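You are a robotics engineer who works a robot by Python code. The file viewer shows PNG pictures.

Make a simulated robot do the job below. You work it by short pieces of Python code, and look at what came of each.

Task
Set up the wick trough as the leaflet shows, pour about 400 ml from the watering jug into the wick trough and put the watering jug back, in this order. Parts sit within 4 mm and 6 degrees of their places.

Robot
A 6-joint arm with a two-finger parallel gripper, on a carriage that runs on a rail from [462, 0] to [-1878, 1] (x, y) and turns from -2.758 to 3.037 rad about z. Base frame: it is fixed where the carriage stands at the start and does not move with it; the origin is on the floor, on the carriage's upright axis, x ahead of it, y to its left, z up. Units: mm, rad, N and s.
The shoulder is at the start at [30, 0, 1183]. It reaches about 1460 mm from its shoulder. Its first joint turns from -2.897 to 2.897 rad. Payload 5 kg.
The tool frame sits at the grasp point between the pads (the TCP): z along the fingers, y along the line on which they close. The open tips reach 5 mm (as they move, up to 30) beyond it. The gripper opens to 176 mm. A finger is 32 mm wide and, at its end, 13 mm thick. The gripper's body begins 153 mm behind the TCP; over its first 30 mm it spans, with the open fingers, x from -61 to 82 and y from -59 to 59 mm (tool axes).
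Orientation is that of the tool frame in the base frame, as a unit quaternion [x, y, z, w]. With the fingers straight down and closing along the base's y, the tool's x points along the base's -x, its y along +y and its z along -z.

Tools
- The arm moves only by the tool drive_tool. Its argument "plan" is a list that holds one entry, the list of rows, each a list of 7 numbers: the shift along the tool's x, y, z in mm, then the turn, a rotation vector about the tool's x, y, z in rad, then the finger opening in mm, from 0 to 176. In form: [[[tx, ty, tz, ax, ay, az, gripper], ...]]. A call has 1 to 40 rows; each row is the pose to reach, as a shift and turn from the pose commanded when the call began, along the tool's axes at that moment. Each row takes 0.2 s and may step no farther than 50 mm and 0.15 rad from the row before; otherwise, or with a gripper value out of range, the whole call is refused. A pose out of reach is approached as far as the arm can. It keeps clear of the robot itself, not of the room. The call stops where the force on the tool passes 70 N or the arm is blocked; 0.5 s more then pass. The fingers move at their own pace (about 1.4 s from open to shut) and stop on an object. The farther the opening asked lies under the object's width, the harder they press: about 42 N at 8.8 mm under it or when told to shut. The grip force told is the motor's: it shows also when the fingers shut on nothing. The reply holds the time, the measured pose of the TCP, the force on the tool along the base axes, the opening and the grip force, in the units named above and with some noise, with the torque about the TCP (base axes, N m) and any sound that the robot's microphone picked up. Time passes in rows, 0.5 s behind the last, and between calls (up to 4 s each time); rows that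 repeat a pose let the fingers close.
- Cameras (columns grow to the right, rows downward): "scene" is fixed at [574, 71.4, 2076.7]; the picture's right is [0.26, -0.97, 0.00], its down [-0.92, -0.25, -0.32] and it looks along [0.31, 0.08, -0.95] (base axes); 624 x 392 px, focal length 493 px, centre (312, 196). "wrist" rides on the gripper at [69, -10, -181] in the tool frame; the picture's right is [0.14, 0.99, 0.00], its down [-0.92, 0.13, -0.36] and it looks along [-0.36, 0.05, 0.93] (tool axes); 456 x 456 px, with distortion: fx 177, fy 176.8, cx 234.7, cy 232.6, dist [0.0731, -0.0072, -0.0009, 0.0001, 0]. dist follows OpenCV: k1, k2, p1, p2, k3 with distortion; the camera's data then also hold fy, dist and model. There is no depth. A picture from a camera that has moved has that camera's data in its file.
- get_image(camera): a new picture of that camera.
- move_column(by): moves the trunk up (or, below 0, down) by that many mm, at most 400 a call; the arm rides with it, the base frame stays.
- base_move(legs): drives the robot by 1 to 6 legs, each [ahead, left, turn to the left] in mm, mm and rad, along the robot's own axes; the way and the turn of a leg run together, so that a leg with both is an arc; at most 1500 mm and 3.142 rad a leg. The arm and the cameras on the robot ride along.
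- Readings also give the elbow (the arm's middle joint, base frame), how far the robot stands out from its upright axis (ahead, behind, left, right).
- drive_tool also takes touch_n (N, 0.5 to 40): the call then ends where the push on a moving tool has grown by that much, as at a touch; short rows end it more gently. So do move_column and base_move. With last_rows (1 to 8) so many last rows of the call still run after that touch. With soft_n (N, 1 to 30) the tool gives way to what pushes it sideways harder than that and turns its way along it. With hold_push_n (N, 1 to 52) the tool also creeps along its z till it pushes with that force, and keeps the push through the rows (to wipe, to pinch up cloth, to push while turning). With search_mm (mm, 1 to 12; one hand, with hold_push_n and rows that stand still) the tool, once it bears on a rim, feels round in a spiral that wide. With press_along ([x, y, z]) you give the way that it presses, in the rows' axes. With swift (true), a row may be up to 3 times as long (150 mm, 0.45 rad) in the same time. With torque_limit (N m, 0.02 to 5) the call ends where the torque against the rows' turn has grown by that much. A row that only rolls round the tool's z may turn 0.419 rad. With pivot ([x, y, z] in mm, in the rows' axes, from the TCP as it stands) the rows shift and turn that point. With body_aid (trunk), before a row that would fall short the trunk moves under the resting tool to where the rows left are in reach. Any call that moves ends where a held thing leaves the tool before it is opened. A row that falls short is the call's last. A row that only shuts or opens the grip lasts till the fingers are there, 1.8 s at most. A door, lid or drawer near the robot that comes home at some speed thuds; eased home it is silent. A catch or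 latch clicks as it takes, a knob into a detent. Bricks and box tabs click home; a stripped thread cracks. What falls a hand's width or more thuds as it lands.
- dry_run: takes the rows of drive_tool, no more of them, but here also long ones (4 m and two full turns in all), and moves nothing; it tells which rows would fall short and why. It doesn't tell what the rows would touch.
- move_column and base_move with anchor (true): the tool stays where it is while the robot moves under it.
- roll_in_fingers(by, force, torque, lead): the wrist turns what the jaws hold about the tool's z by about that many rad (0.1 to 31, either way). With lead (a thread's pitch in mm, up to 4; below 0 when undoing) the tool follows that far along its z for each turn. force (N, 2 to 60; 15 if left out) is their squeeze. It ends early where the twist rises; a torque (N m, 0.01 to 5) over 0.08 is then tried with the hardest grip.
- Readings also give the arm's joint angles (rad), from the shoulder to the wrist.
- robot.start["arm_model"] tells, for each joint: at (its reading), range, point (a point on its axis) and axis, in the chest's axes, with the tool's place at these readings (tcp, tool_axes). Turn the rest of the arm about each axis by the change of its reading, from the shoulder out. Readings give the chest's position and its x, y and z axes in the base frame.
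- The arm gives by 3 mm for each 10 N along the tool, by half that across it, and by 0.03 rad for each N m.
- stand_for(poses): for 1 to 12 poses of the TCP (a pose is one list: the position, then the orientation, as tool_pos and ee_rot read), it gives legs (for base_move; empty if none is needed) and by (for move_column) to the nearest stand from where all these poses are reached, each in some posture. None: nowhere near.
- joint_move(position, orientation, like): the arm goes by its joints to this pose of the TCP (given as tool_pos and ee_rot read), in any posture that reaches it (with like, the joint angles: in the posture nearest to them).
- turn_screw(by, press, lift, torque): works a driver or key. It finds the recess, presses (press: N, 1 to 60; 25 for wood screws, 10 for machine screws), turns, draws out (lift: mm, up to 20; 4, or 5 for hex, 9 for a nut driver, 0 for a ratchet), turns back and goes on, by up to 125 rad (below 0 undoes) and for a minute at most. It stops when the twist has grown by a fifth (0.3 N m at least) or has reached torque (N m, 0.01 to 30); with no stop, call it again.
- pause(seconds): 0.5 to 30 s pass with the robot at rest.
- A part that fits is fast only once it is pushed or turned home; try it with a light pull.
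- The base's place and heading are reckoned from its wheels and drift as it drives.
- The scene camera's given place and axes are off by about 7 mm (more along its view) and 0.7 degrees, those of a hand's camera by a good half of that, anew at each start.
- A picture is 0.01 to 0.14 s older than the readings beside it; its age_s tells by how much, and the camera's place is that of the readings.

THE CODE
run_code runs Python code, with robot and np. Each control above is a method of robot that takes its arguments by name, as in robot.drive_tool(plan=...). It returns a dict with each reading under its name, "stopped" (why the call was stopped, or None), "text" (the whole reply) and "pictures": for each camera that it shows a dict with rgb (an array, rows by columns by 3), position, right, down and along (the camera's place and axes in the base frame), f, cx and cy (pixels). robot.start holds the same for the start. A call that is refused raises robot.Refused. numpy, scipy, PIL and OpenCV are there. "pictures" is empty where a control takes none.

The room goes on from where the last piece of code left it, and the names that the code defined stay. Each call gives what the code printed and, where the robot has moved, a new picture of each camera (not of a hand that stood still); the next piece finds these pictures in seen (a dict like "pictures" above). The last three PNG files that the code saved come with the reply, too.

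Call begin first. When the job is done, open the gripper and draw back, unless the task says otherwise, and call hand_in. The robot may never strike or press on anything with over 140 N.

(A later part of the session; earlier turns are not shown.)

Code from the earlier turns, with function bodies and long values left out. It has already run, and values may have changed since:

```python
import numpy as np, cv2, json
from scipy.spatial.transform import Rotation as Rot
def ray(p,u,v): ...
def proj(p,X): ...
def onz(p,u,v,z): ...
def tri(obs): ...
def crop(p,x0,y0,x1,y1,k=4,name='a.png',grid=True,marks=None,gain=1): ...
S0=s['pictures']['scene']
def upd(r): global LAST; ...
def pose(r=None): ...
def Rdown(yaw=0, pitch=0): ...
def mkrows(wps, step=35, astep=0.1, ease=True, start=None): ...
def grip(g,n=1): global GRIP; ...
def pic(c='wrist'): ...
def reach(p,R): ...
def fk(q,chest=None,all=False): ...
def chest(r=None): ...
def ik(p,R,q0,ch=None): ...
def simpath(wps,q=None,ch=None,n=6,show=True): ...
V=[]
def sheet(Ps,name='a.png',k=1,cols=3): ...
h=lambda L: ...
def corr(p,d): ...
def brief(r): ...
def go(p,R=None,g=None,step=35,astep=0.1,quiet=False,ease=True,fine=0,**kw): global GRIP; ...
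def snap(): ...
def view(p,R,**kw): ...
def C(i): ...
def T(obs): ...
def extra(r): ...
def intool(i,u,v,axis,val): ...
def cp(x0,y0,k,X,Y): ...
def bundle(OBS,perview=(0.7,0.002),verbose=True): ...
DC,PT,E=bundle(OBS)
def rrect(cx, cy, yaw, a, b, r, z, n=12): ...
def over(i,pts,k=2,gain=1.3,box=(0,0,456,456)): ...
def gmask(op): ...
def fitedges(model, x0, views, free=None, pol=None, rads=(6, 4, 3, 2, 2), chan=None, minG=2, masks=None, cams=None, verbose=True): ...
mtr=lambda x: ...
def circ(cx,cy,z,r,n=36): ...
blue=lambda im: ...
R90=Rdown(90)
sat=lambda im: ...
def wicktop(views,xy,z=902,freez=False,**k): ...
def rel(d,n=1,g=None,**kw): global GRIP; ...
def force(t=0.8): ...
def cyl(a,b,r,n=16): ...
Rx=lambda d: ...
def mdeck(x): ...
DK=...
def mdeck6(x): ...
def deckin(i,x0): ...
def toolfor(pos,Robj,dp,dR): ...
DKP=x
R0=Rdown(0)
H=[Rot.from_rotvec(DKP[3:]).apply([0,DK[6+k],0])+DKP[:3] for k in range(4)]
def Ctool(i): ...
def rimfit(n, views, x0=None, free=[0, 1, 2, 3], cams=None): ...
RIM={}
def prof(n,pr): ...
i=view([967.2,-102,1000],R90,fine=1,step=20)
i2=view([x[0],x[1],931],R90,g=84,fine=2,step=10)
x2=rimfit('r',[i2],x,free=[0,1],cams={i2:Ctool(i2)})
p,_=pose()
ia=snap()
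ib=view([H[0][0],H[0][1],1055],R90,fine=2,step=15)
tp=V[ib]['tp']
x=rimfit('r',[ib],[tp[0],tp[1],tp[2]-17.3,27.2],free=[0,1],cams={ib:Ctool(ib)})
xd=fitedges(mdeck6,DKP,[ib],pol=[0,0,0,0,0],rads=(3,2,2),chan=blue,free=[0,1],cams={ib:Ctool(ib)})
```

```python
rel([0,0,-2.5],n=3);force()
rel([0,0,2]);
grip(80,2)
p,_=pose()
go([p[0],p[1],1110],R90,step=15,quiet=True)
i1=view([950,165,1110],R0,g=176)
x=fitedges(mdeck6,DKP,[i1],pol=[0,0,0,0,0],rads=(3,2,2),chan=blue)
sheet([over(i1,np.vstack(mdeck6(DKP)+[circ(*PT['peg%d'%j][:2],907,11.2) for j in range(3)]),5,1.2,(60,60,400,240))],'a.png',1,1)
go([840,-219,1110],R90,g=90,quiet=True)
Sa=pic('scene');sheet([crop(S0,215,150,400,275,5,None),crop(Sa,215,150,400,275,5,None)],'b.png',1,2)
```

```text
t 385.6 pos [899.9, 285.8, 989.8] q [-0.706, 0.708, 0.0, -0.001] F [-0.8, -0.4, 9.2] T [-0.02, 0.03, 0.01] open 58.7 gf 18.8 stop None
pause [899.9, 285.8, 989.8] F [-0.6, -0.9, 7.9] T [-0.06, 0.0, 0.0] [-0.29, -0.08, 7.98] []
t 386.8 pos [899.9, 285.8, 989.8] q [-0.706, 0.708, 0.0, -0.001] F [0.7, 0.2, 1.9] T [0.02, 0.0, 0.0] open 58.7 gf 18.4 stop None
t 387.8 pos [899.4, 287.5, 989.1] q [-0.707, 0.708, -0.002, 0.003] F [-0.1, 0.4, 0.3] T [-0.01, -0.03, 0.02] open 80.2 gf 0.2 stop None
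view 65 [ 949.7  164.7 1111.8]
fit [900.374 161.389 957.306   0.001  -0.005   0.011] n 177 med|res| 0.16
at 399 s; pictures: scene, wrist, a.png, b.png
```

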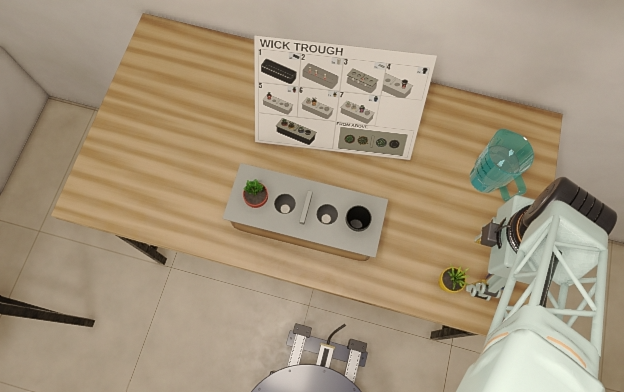

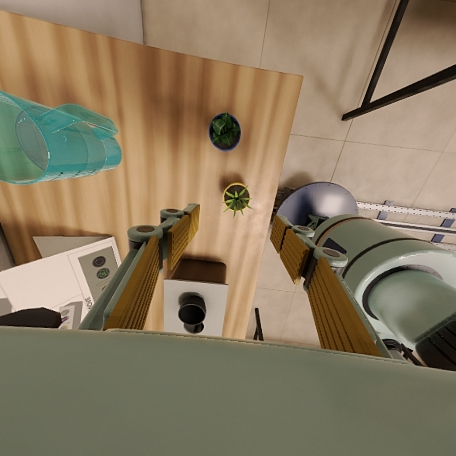

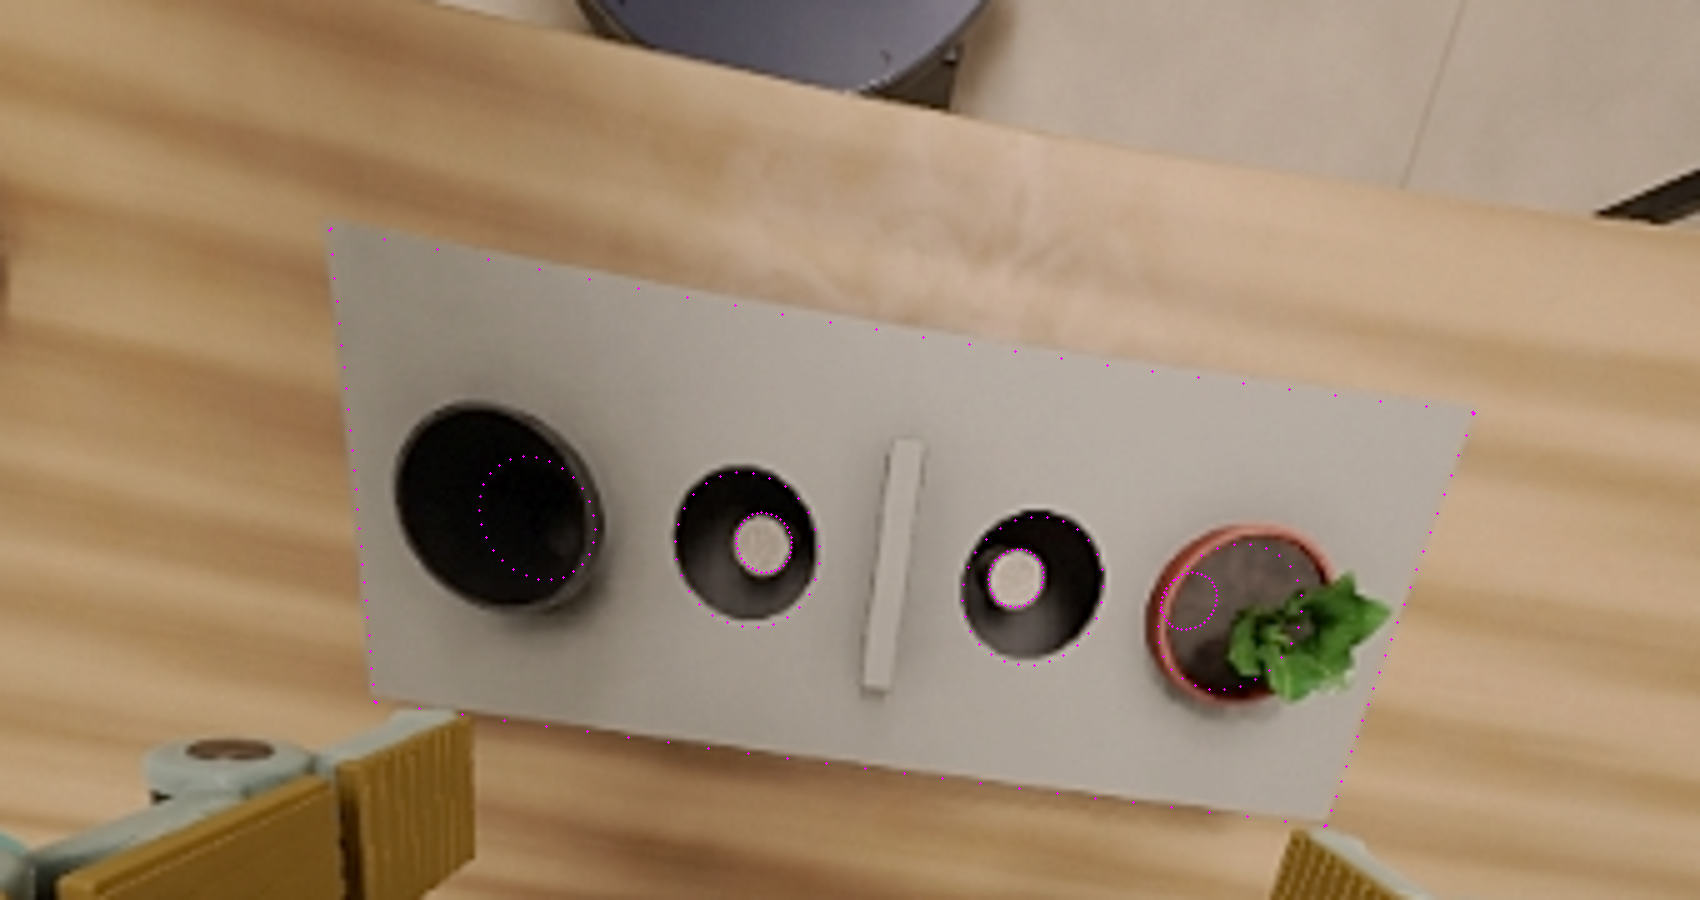

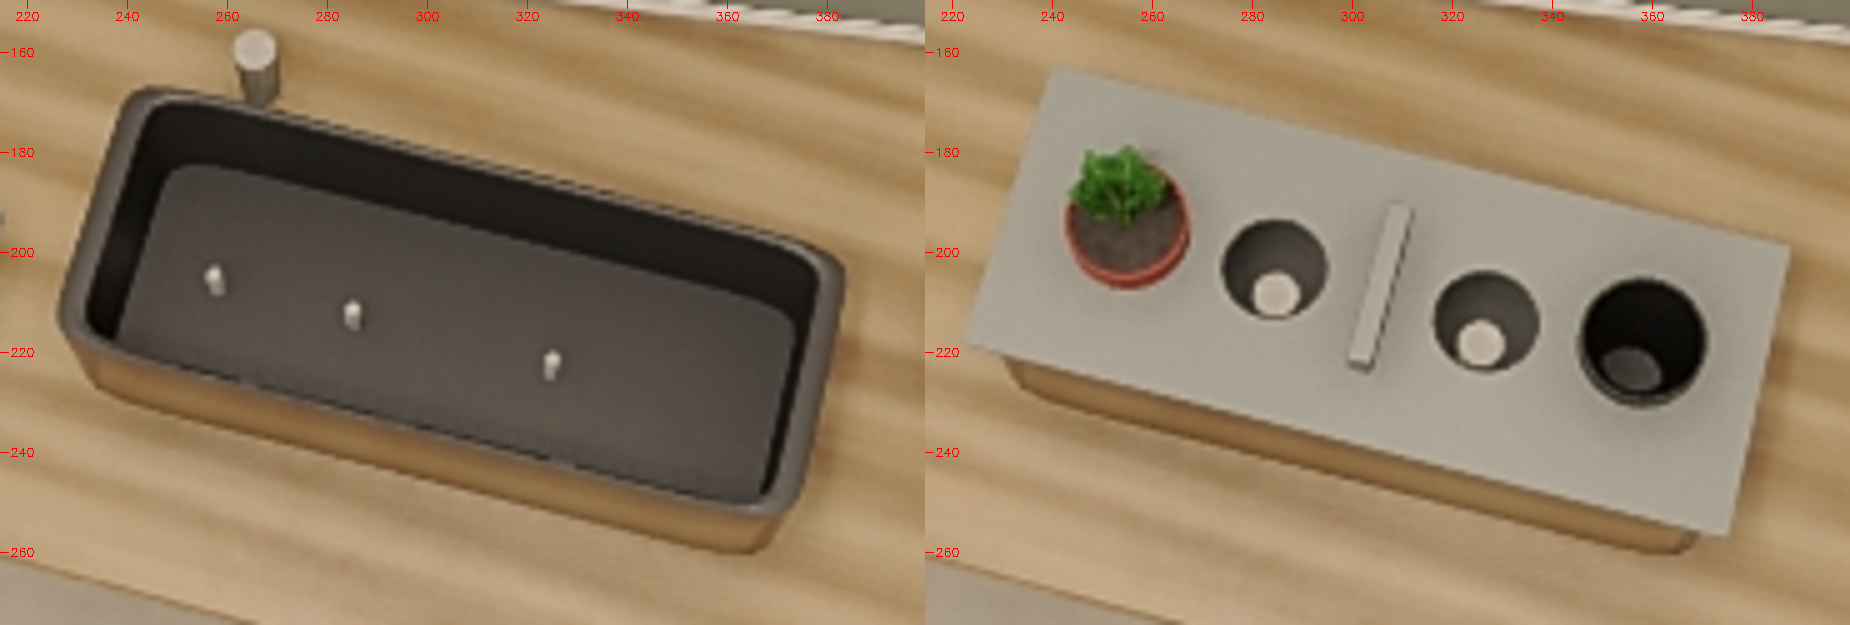

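```python
DKP=x.copy();H=[Rot.from_rotvec(DKP[3:]).apply([0,DK[6+k],0])+DKP[:3] for k in range(4)];print(np.array(H))
simpath([([836.6,-219.3,931],R90),([875,-335,931],R90)])
i=view([836.6,-219.3,1010],R90,fine=1,step=20)
x=rimfit('y',[i],[*RIM['y'][:2],913.5,27.2],free=[0,1])
i2=view([x[0],x[1],931],R90,g=90,fine=2,step=10)
x2=rimfit('y',[i2],x,free=[0,1],cams={i2:Ctool(i2)});print(x2[:3]-V[i2]['tp'])
sheet([over(i,circ(*x),7,1.3,(180,160,300,280)),over(Ctool(i2),circ(*x2),7,1.3,(180,160,300,280))],'a.png',1,2)
```

```text
[[899.016 285.609 957.418]
 [899.81  213.05  957.353]
 [900.94  109.677 957.26 ]
 [901.735  36.933 957.194]]
[ 836.6 -219.3  931. ] q [ 0.418  0.344  2.273 -0.     0.524 -1.994] err 0.0 margin 0.29 min|q5| 0.52
[ 875. -335.  931.] q [ 0.562  0.438  2.087 -0.     0.617 -2.138] err 0.0 margin 0.32 min|q5| 0.54
view 66 [ 835.6 -219.4 1009.6]
fit [ 837.567 -216.439  913.5     27.2  ] n 36 med|res| 0.12
view 67 [ 837.2 -216.5  931.5]
fit [ 836.016 -217.569  913.5     27.2  ] n 34 med|res| 0.23
[ -1.184  -1.069 -18.   ]
at 406 s; pictures: scene, wrist, a.png
```

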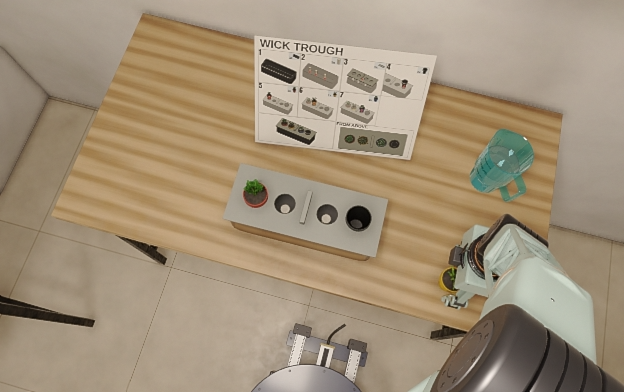

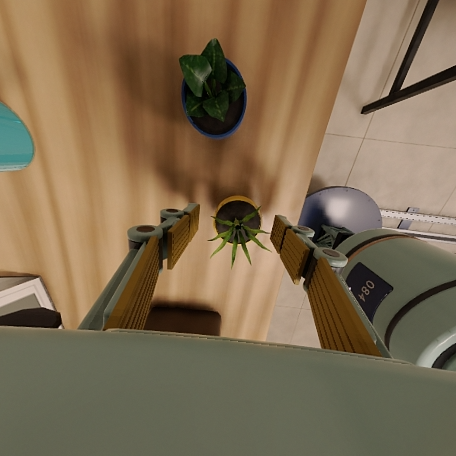

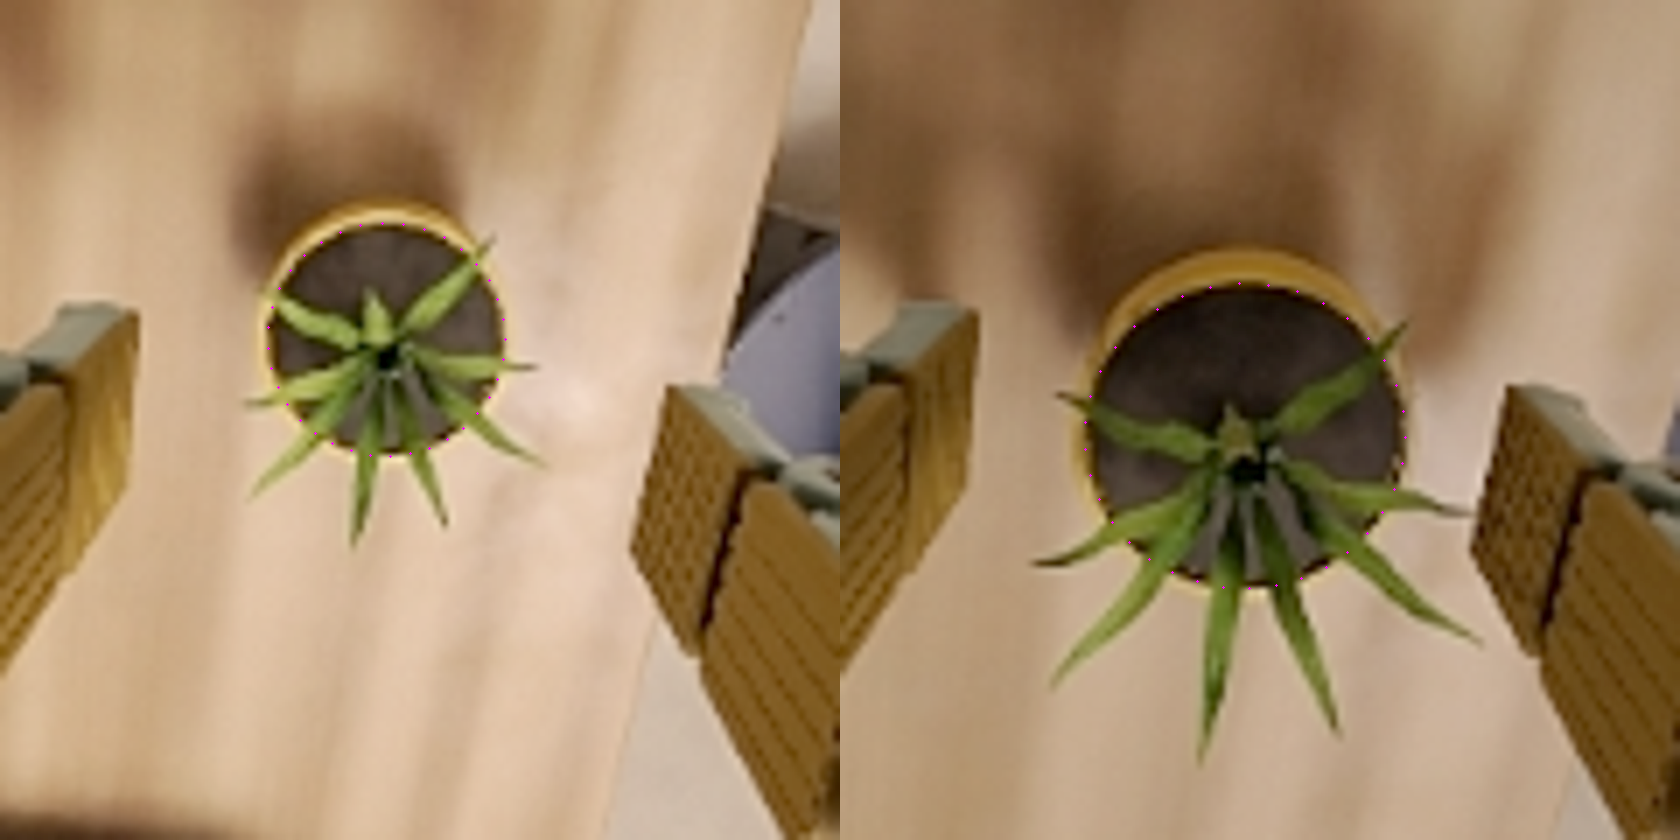

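```python
def potcarry(n,k):
    grip(53.5,3)
    p,_=pose()
    rel([0,0,30],n=6);force()
    ia=snap()
    go([p[0],p[1],1130],R90,step=25,quiet=True)
    go([H[k][0],H[k][1],1130],R90,step=30,quiet=True)
    ib=view([H[k][0],H[k][1],1055],R90,fine=2,step=15)
    tp=V[ib]['tp']
    x=rimfit(n,[ib],[tp[0],tp[1],tp[2]-17.5,27.2],free=[0,1],cams={ib:Ctool(ib)});print(x[:3]-tp)
    xd=fitedges(mdeck6,DKP,[ib],pol=[0,0,0,0,0],rads=(3,2,2),chan=blue,free=[0,1],cams={ib:Ctool(ib)})
    sheet([crop(V[ia],180,160,300,280,7,None,gain=1.3),over(Ctool(ib),np.vstack([circ(*x)]+mdeck6(xd)),7,1.3,(180,160,300,280))],'a.png',1,2)
    t=H[k][:2]+0.6*(xd[:2]-DKP[:2])-0.7*(x[:2]-tp[:2]);print('target',t);return t
rel([-1,-0.8,-0.5])
t=potcarry('y',1)
```

```text
t 406.5 pos [838.2, -216.9, 931.3] q [-0.707, 0.707, 0.0, -0.001] F [0.1, -0.6, -0.4] T [0.0, -0.07, -0.03] open 90.3 gf 0.0 stop None
t 407.9 pos [838.2, -216.8, 931.3] q [-0.707, 0.707, 0.0, -0.001] F [0.4, 0.2, -0.9] T [-0.01, -0.03, -0.01] open 60.0 gf 23.0 stop None
t 409.4 pos [837.2, -215.8, 961.0] q [-0.706, 0.708, -0.001, -0.002] F [0.5, -0.1, -1.0] T [-0.02, -0.05, 0.02] open 60.0 gf 23.4 stop None
pause [836.1, -216.4, 959.8] F [0.0, -0.1, -1.8] T [0.01, -0.01, -0.01] [-0.32, 0.05, -1.02] []
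view 69 [ 900.5  212.3 1053.3]
fit [ 901.57   211.508 1035.8     27.2  ] n 23 med|res| 0.25
[  1.07   -0.792 -17.5  ]
fit [901.754 161.087 957.306   0.001  -0.005   0.011] n 109 med|res| 0.52
target [899.888 213.423]
at 420 s; pictures: scene, wrist, a.png
```

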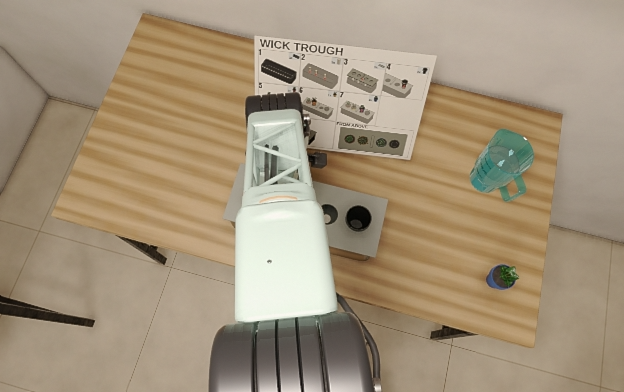

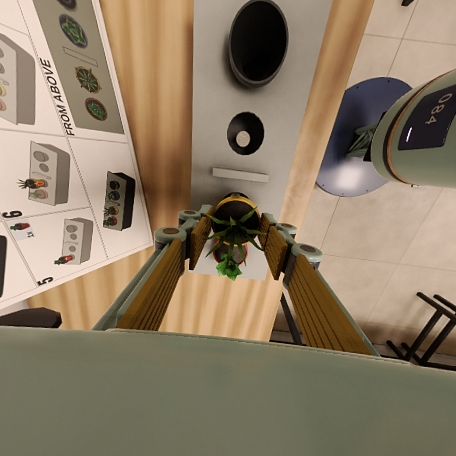

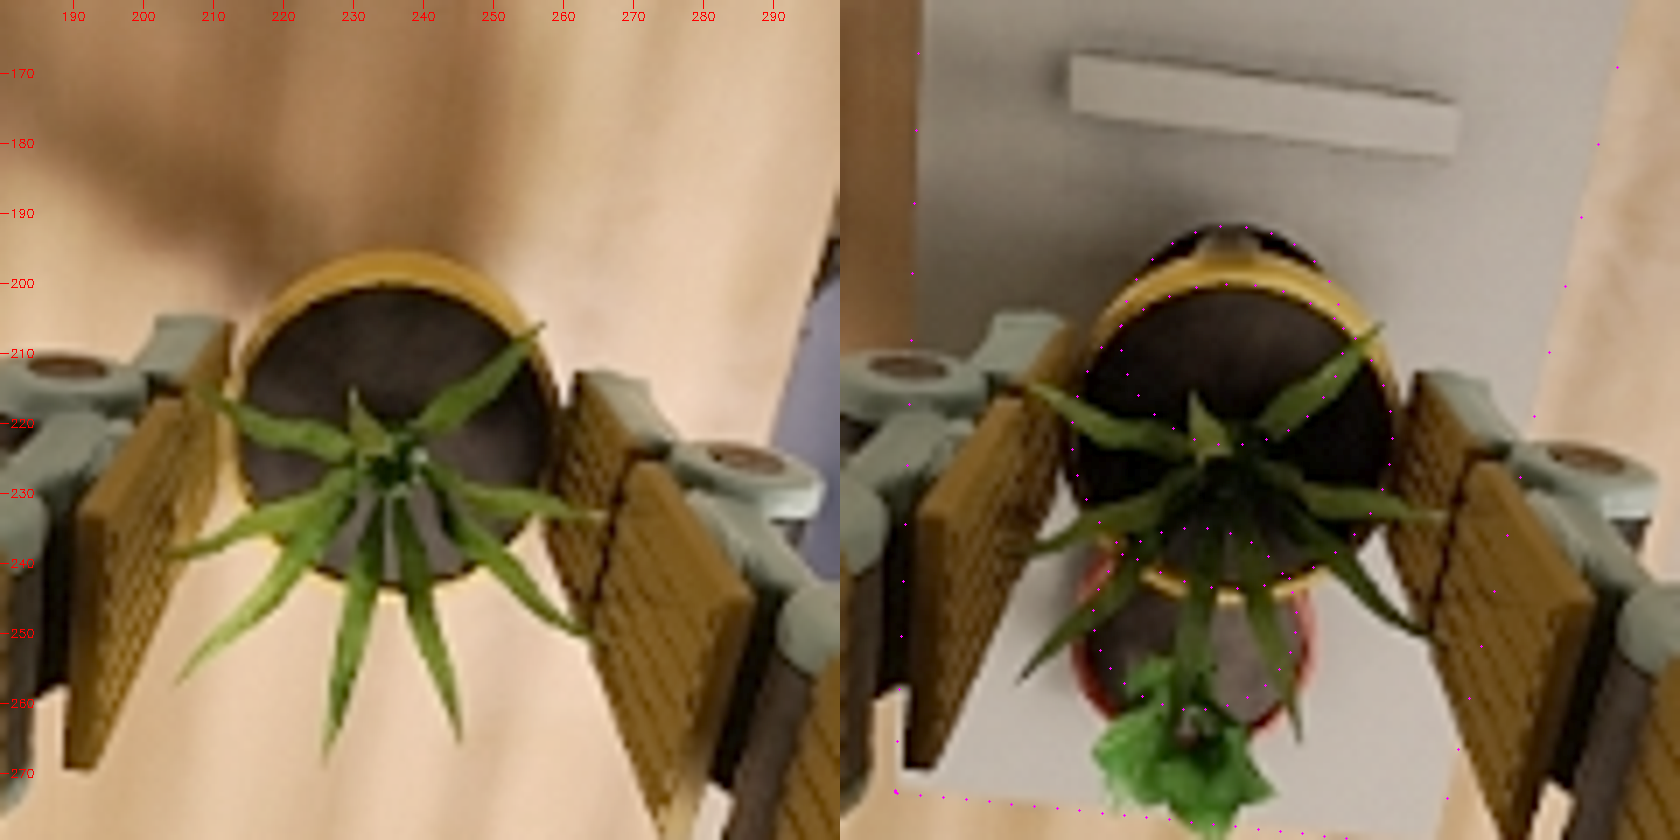

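```python
r=go([t[0],t[1]+0.5,986],R90,step=2.5,ease=False,touch_n=4);force()
```

```text
t 426.3 pos [900.1, 213.5, 992.1] q [0.709, -0.705, -0.002, 0.0] F [-0.8, 0.9, 1.6] T [0.02, -0.01, -0.02] open 60.0 gf 23.0 stop stopped in row 27: the force on the tool changed by as much as was asked; the commanded pose now lies on the row's line, as far along as the tool got
    stopped in row 27: the force on the tool changed by as much as was asked; the commanded pose now lies on the row's line, as far along as the tool got
pause [900.1, 213.5, 992.1] F [-0.7, 0.3, 0.6] T [-0.04, -0.03, -0.01] [0.4, 0.19, 0.22] []
at 427 s; pictures: scene, wrist
```

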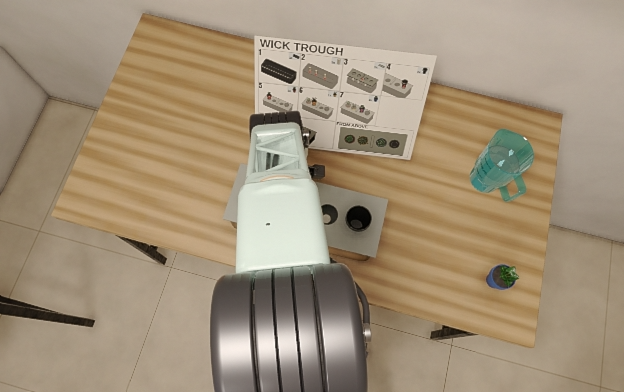

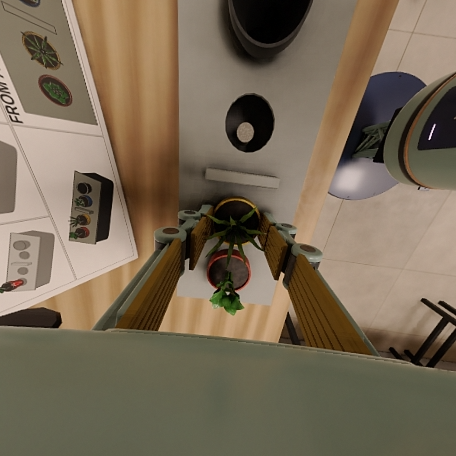

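```python
rel([0,0,-2.5],n=3);force()
rel([0,0,2]);
grip(90,2)
p,_=pose()
go([p[0],p[1],1120],R90,step=15,quiet=True)
go([875.3,-335,1120],R90,quiet=True)
i=view([875.3,-335,1010],R90,fine=1,step=20)
x=rimfit('b',[i],[*RIM['b'][:2],913.5,27.2],free=[0,1])
i2=view([x[0],x[1],931],R90,g=86,fine=2,step=10)
x2=rimfit('b',[i2],x,free=[0,1],cams={i2:Ctool(i2)});print(x2[:3]-V[i2]['tp'])
sheet([over(i,circ(*x),7,1.5,(180,160,300,280)),over(Ctool(i2),circ(*x2),7,1.5,(180,160,300,280))],'a.png',1,2)
```

```text
t 427.8 pos [900.1, 213.8, 990.5] q [0.71, -0.705, 0.0, -0.003] F [1.1, -0.3, 5.5] T [-0.02, -0.24, 0.04] open 60.0 gf 23.0 stop None
pause [900.1, 213.9, 990.5] F [1.2, -0.5, 5.7] T [-0.02, -0.18, -0.01] [1.1, -0.13, 4.89] []
t 429.0 pos [900.0, 214.0, 990.6] q [0.71, -0.705, -0.001, -0.001] F [-0.2, 0.5, -1.0] T [-0.02, -0.06, -0.01] open 60.0 gf 23.6 stop None
t 430.0 pos [900.0, 215.0, 990.5] q [0.709, -0.705, -0.003, 0.001] F [0.3, 0.4, 0.2] T [0.01, -0.01, 0.0] open 89.7 gf 0.1 stop None
view 70 [ 874.  -336.2 1009.7]
fit [ 876.469 -330.733  913.5     27.2  ] n 31 med|res| 0.17
view 71 [ 875.6 -329.3  931.3]
fit [ 876.142 -331.588  913.5     27.2  ] n 28 med|res| 0.31
[  0.542  -2.288 -17.8  ]
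at 444 s; pictures: scene, wrist, a.png
```

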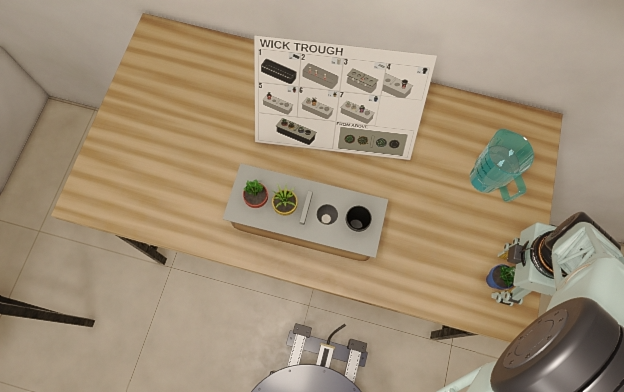

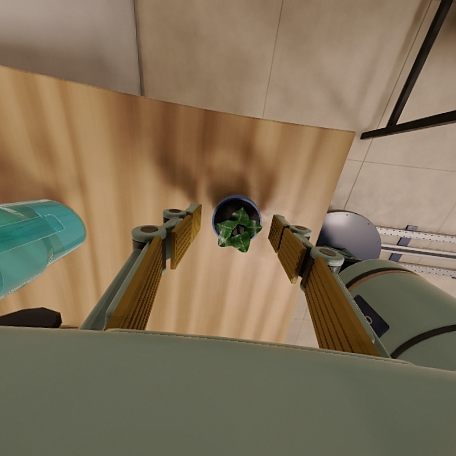

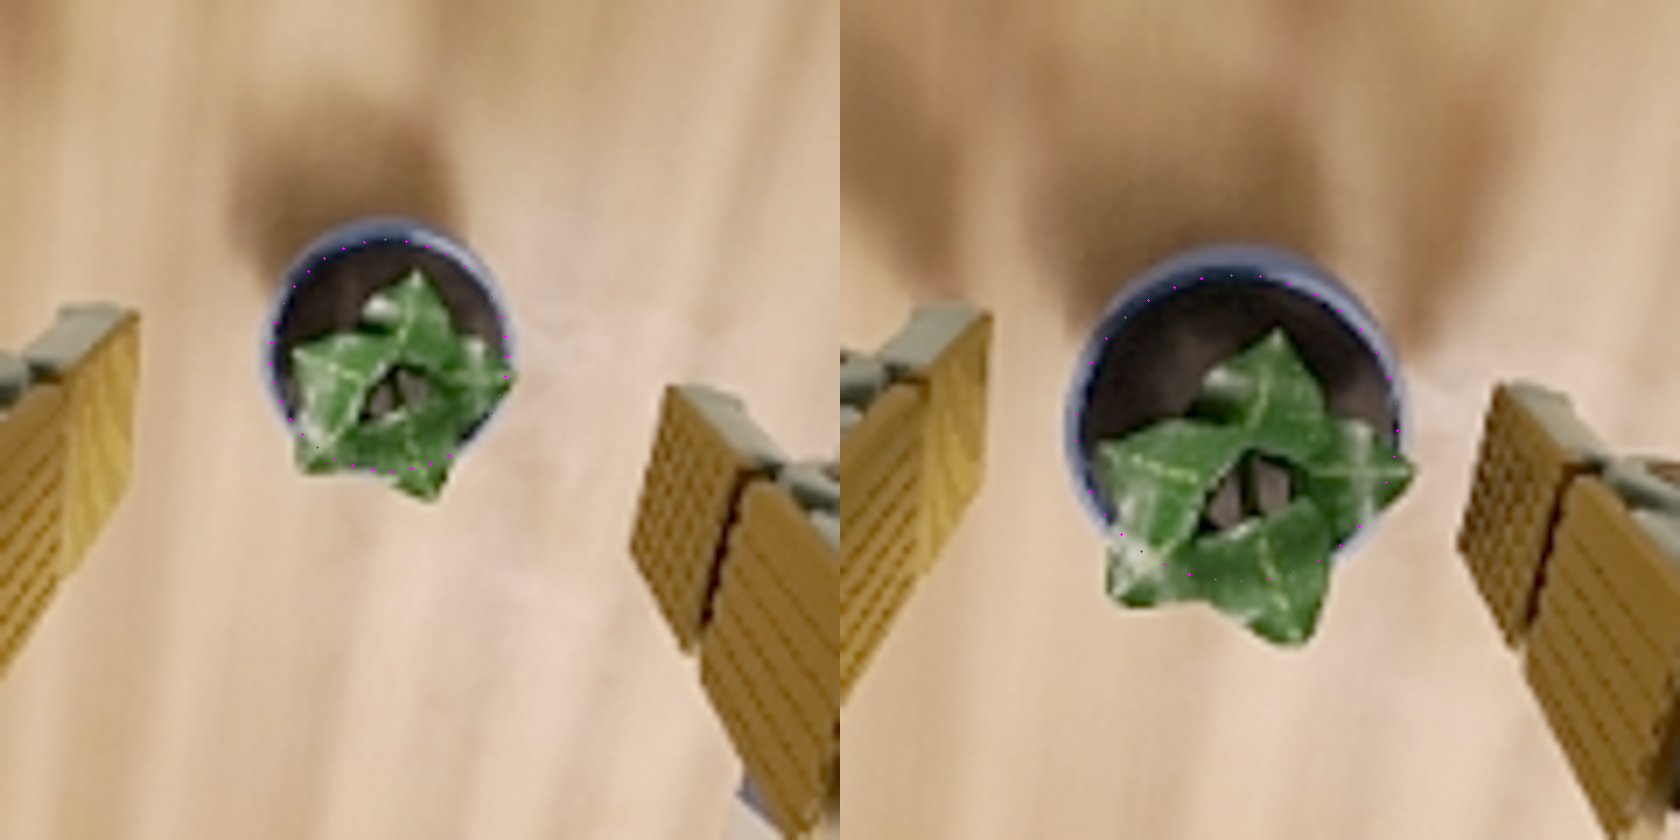

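```python
rel([0,-2,-0.5])
t=potcarry('b',2)
```

```text
t 444.4 pos [876.2, -331.1, 930.2] q [-0.707, 0.708, -0.001, 0.003] F [0.5, -0.2, -0.5] T [0.08, -0.01, 0.0] open 86.1 gf 0.0 stop None
t 445.8 pos [876.2, -331.0, 930.5] q [-0.707, 0.708, 0.0, -0.002] F [-0.8, -1.0, 1.1] T [0.0, 0.0, -0.01] open 58.3 gf 15.6 stop None
t 447.5 pos [876.9, -331.9, 961.6] q [-0.707, 0.708, 0.001, -0.002] F [-0.3, -0.2, -0.7] T [0.04, 0.0, -0.01] open 58.3 gf 16.3 stop None
pause [877.0, -331.9, 961.6] F [-0.6, -0.5, -0.6] T [0.03, 0.01, 0.02] [-0.06, -0.03, -0.8] []
view 73 [ 899.8  109.1 1054.3]
fit [ 900.777  109.129 1036.8     27.2  ] n 12 med|res| 0.3
[  0.977   0.029 -17.5  ]
fit [899.768 161.3   957.306   0.001  -0.005   0.011] n 132 med|res| 0.44
target [899.892 109.604]
at 458 s; pictures: scene, wrist, a.png
```

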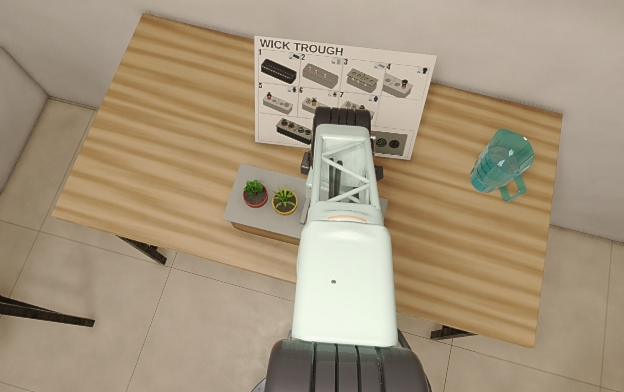

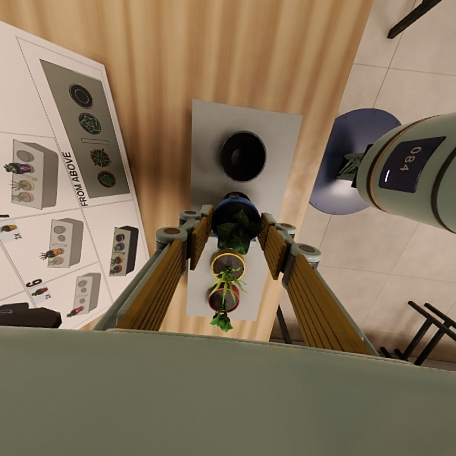

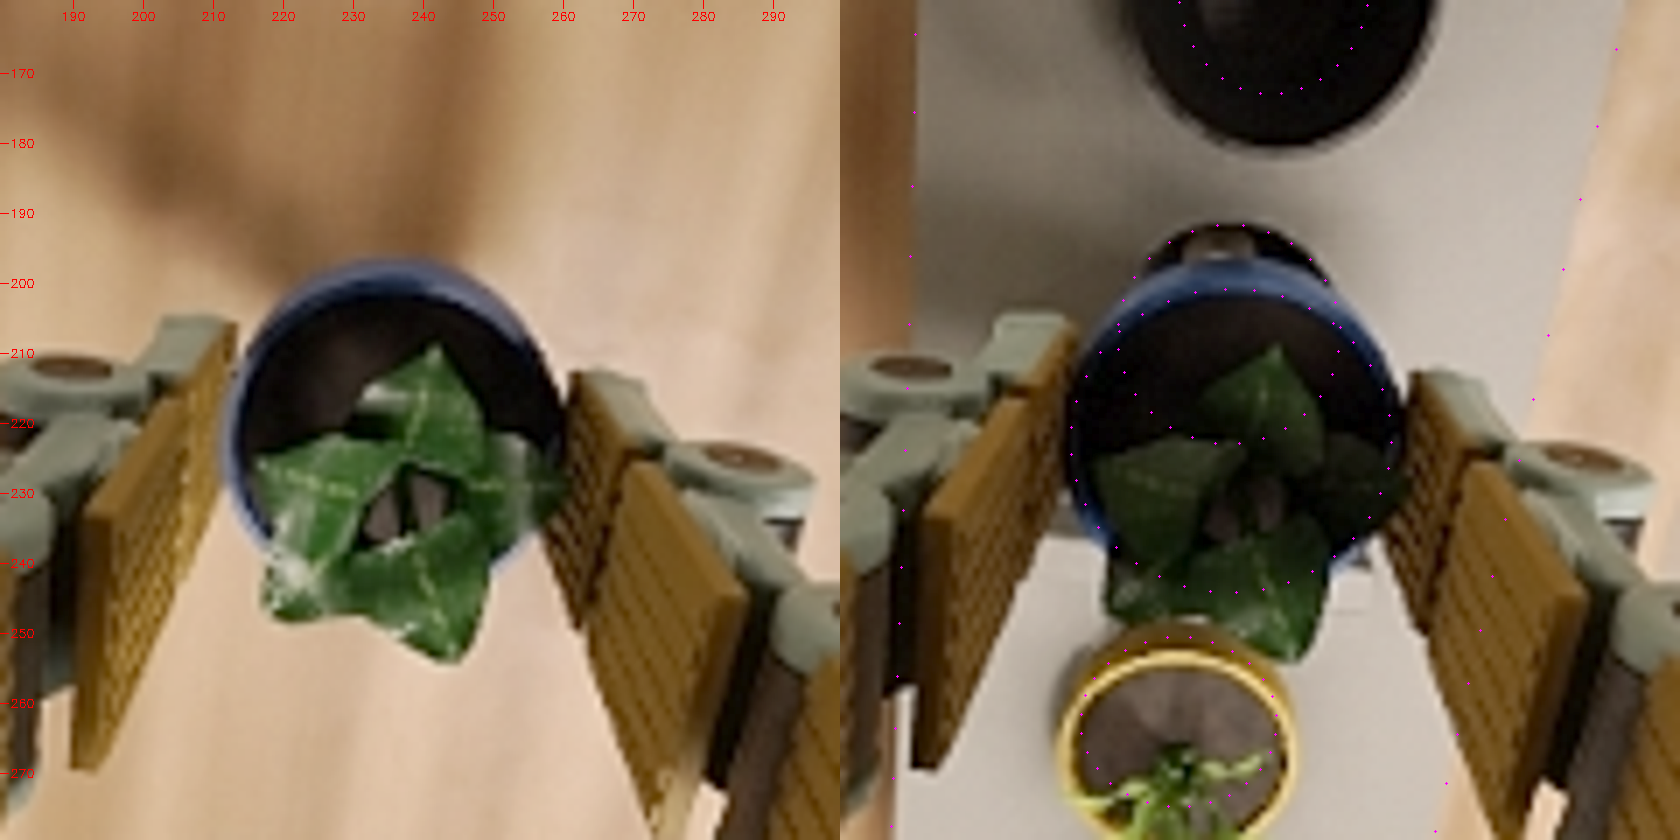

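```python
r=go([900.5,110.3,986],R90,step=2.5,ease=False,touch_n=4);force()
```

```text
t 464.7 pos [901.9, 111.3, 990.5] q [0.709, -0.705, 0.003, -0.001] F [1.1, -0.5, -0.5] T [0.0, 0.02, 0.02] open 58.3 gf 16.3 stop stopped in row 28: the force on the tool changed by as much as was asked; the commanded pose now lies on the row's line, as far along as the tool got
    stopped in row 28: the force on the tool changed by as much as was asked; the commanded pose now lies on the row's line, as far along as the tool got
pause [901.9, 111.3, 990.5] F [0.5, 0.2, 0.6] T [-0.03, 0.01, -0.01] [0.12, -0.37, 0.16] []
at 465 s; pictures: scene, wrist
```

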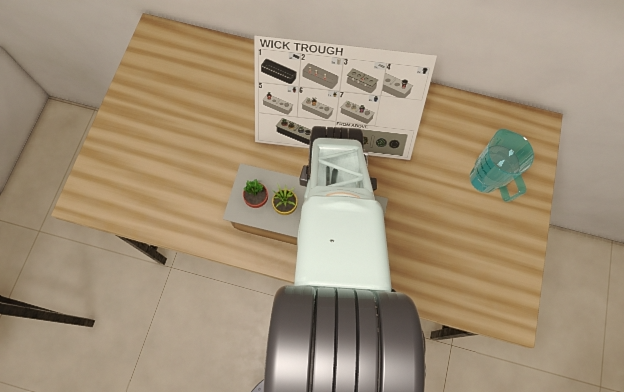

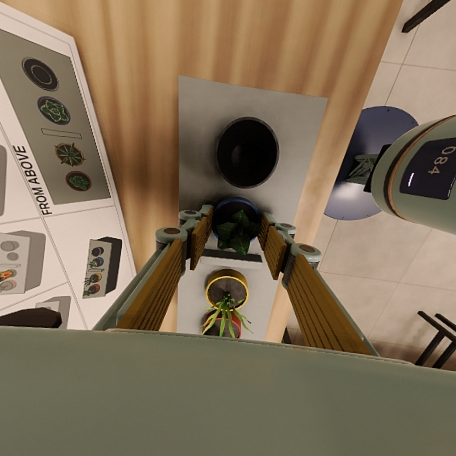

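```python
rel([0,0,-2.5],n=3);force()
rel([0,0,2]);
grip(86,2)
p,_=pose()
go([p[0],p[1],1120],R90,step=15,quiet=True)
iA=view([950,165,1110],R0,g=176)
x=fitedges(mdeck6,DKP,[iA],pol=[0,0,0,0,0],rads=(3,2,2),chan=blue)
iF=view([975,40,1110],R0)
sheet([over(iA,np.vstack([mdeck6(x)[0]]+[circ(*H[k][:2],973.5,29.5) for k in range(3)]+[circ(*H[3][:2],988,29.5)]),5,1.2,(60,60,400,240))],'a.png',1,1)
n0=len(V)
for p,R in [([1100,-265,1230],Rdown(0)),([1210,-265,1230],Rdown(0)),([1150,-200,1230],Rdown(-90)),([1150,-330,1230],Rdown(90))]:
    view(p,R)
sheet([crop(V[k],100,70,370,330,3,None) for k in range(n0,n0+4)],'b.png',1,2);print(n0)
```

```text
t 466.2 pos [902.4, 111.6, 991.6] q [0.709, -0.705, 0.002, 0.001] F [0.8, 0.4, 8.3] T [-0.01, 0.15, -0.01] open 58.3 gf 16.0 stop None
pause [902.4, 111.6, 991.6] F [-0.1, -1.0, 7.7] T [-0.03, 0.15, -0.03] [-0.12, -0.52, 8.12] []
t 467.4 pos [902.4, 111.6, 991.7] q [0.709, -0.705, 0.002, 0.001] F [-0.3, -2.0, 0.8] T [0.02, 0.08, -0.02] open 58.3 gf 16.3 stop None
t 468.8 pos [902.2, 111.8, 991.8] q [0.709, -0.705, 0.003, 0.0] F [0.4, 0.3, -0.3] T [-0.04, -0.01, -0.02] open 85.6 gf 0.2 stop None
view 74 [ 950.2  167.  1108.3]
fit [900.513 162.078 957.277  -0.004  -0.008   0.021] n 163 med|res| 0.21
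view 75 [ 975.3   39.9 1111.8]
view 76 [1098.4 -266.3 1229.7]
t 482.2 pos [1110.1, -266.0, 1231.3] q [0.003, 1.0, -0.002, -0.001] F [0.4, -0.3, 0.0] T [-0.02, 0.03, 0.01] open 175.6 gf 0.2 stop stopped in row 3: the arm was blocked (hand on something outside); the commanded pose is now the measured one
    the wrist leant on something, up to 59 N | stops so far: 1 | stopped in row 3: the arm was blocked (hand on something outside); the commanded pose is now the measured one
t 482.7 pos [1110.3, -266.0, 1231.0] q [0.003, 1.0, -0.002, -0.001] F [-0.8, -0.2, 0.4] T [0.02, 0.03, 0.02] open 175.6 gf 0.0 stop None
    the wrist leant on something, up to 14 N | stops so far: 1
view 77 [1110.3 -266.  1231. ]
t 485.0 pos [1100.4, -261.5, 1229.4] q [0.143, 0.99, 0.001, -0.002] F [-0.1, -0.5, 0.3] T [0.03, 0.02, 0.01] open 175.6 gf 0.0 stop stopped in row 6: the arm was blocked (hand on something outside); the commanded pose is now the measured one
    the wrist leant on something, up to 76 N | hardest press of base, trunk or arm so far: 76 N | stops so far: 2 | stopped in row 6: the arm was blocked (hand on something outside); the commanded pose is now the measured one
t 485.5 pos [1100.1, -261.9, 1229.3] q [0.143, 0.99, 0.001, -0.004] F [0.0, -0.2, -0.4] T [0.01, -0.01, -0.02] open 175.6 gf 0.0 stop None
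    hardest press of base, trunk or arm so far: 76 N | stops so far: 2
view 78 [1100.1 -261.9 1229.3]
t 488.9 pos [1107.7, -302.3, 1231.7] q [-0.258, 0.966, -0.001, 0.0] F [0.1, -0.4, 0.6] T [0.0, 0.0, 0.02] open 175.6 gf 0.0 stop stopped in row 11: the arm was blocked; the commanded pose is now the measured one
    the wrist leant on something, up to 55 N | hardest press of base, trunk or arm so far: 76 N | stops so far: 3 | stopped in row 11: the arm was blocked; the commanded pose is now the measured one
t 489.4 pos [1107.5, -302.5, 1231.7] q [-0.258, 0.966, -0.001, -0.001] F [-0.5, -0.8, 0.5] T [-0.02, 0.03, 0.02] open 175.6 gf 0.1 stop None
    hardest press of base, trunk or arm so far: 76 N | stops so far: 3
view 79 [1107.5 -302.5 1231.7]
76
at 489 s; hardest press of base, trunk or arm so far: 76 N; pictures: scene, wrist, a.png, b.png
```

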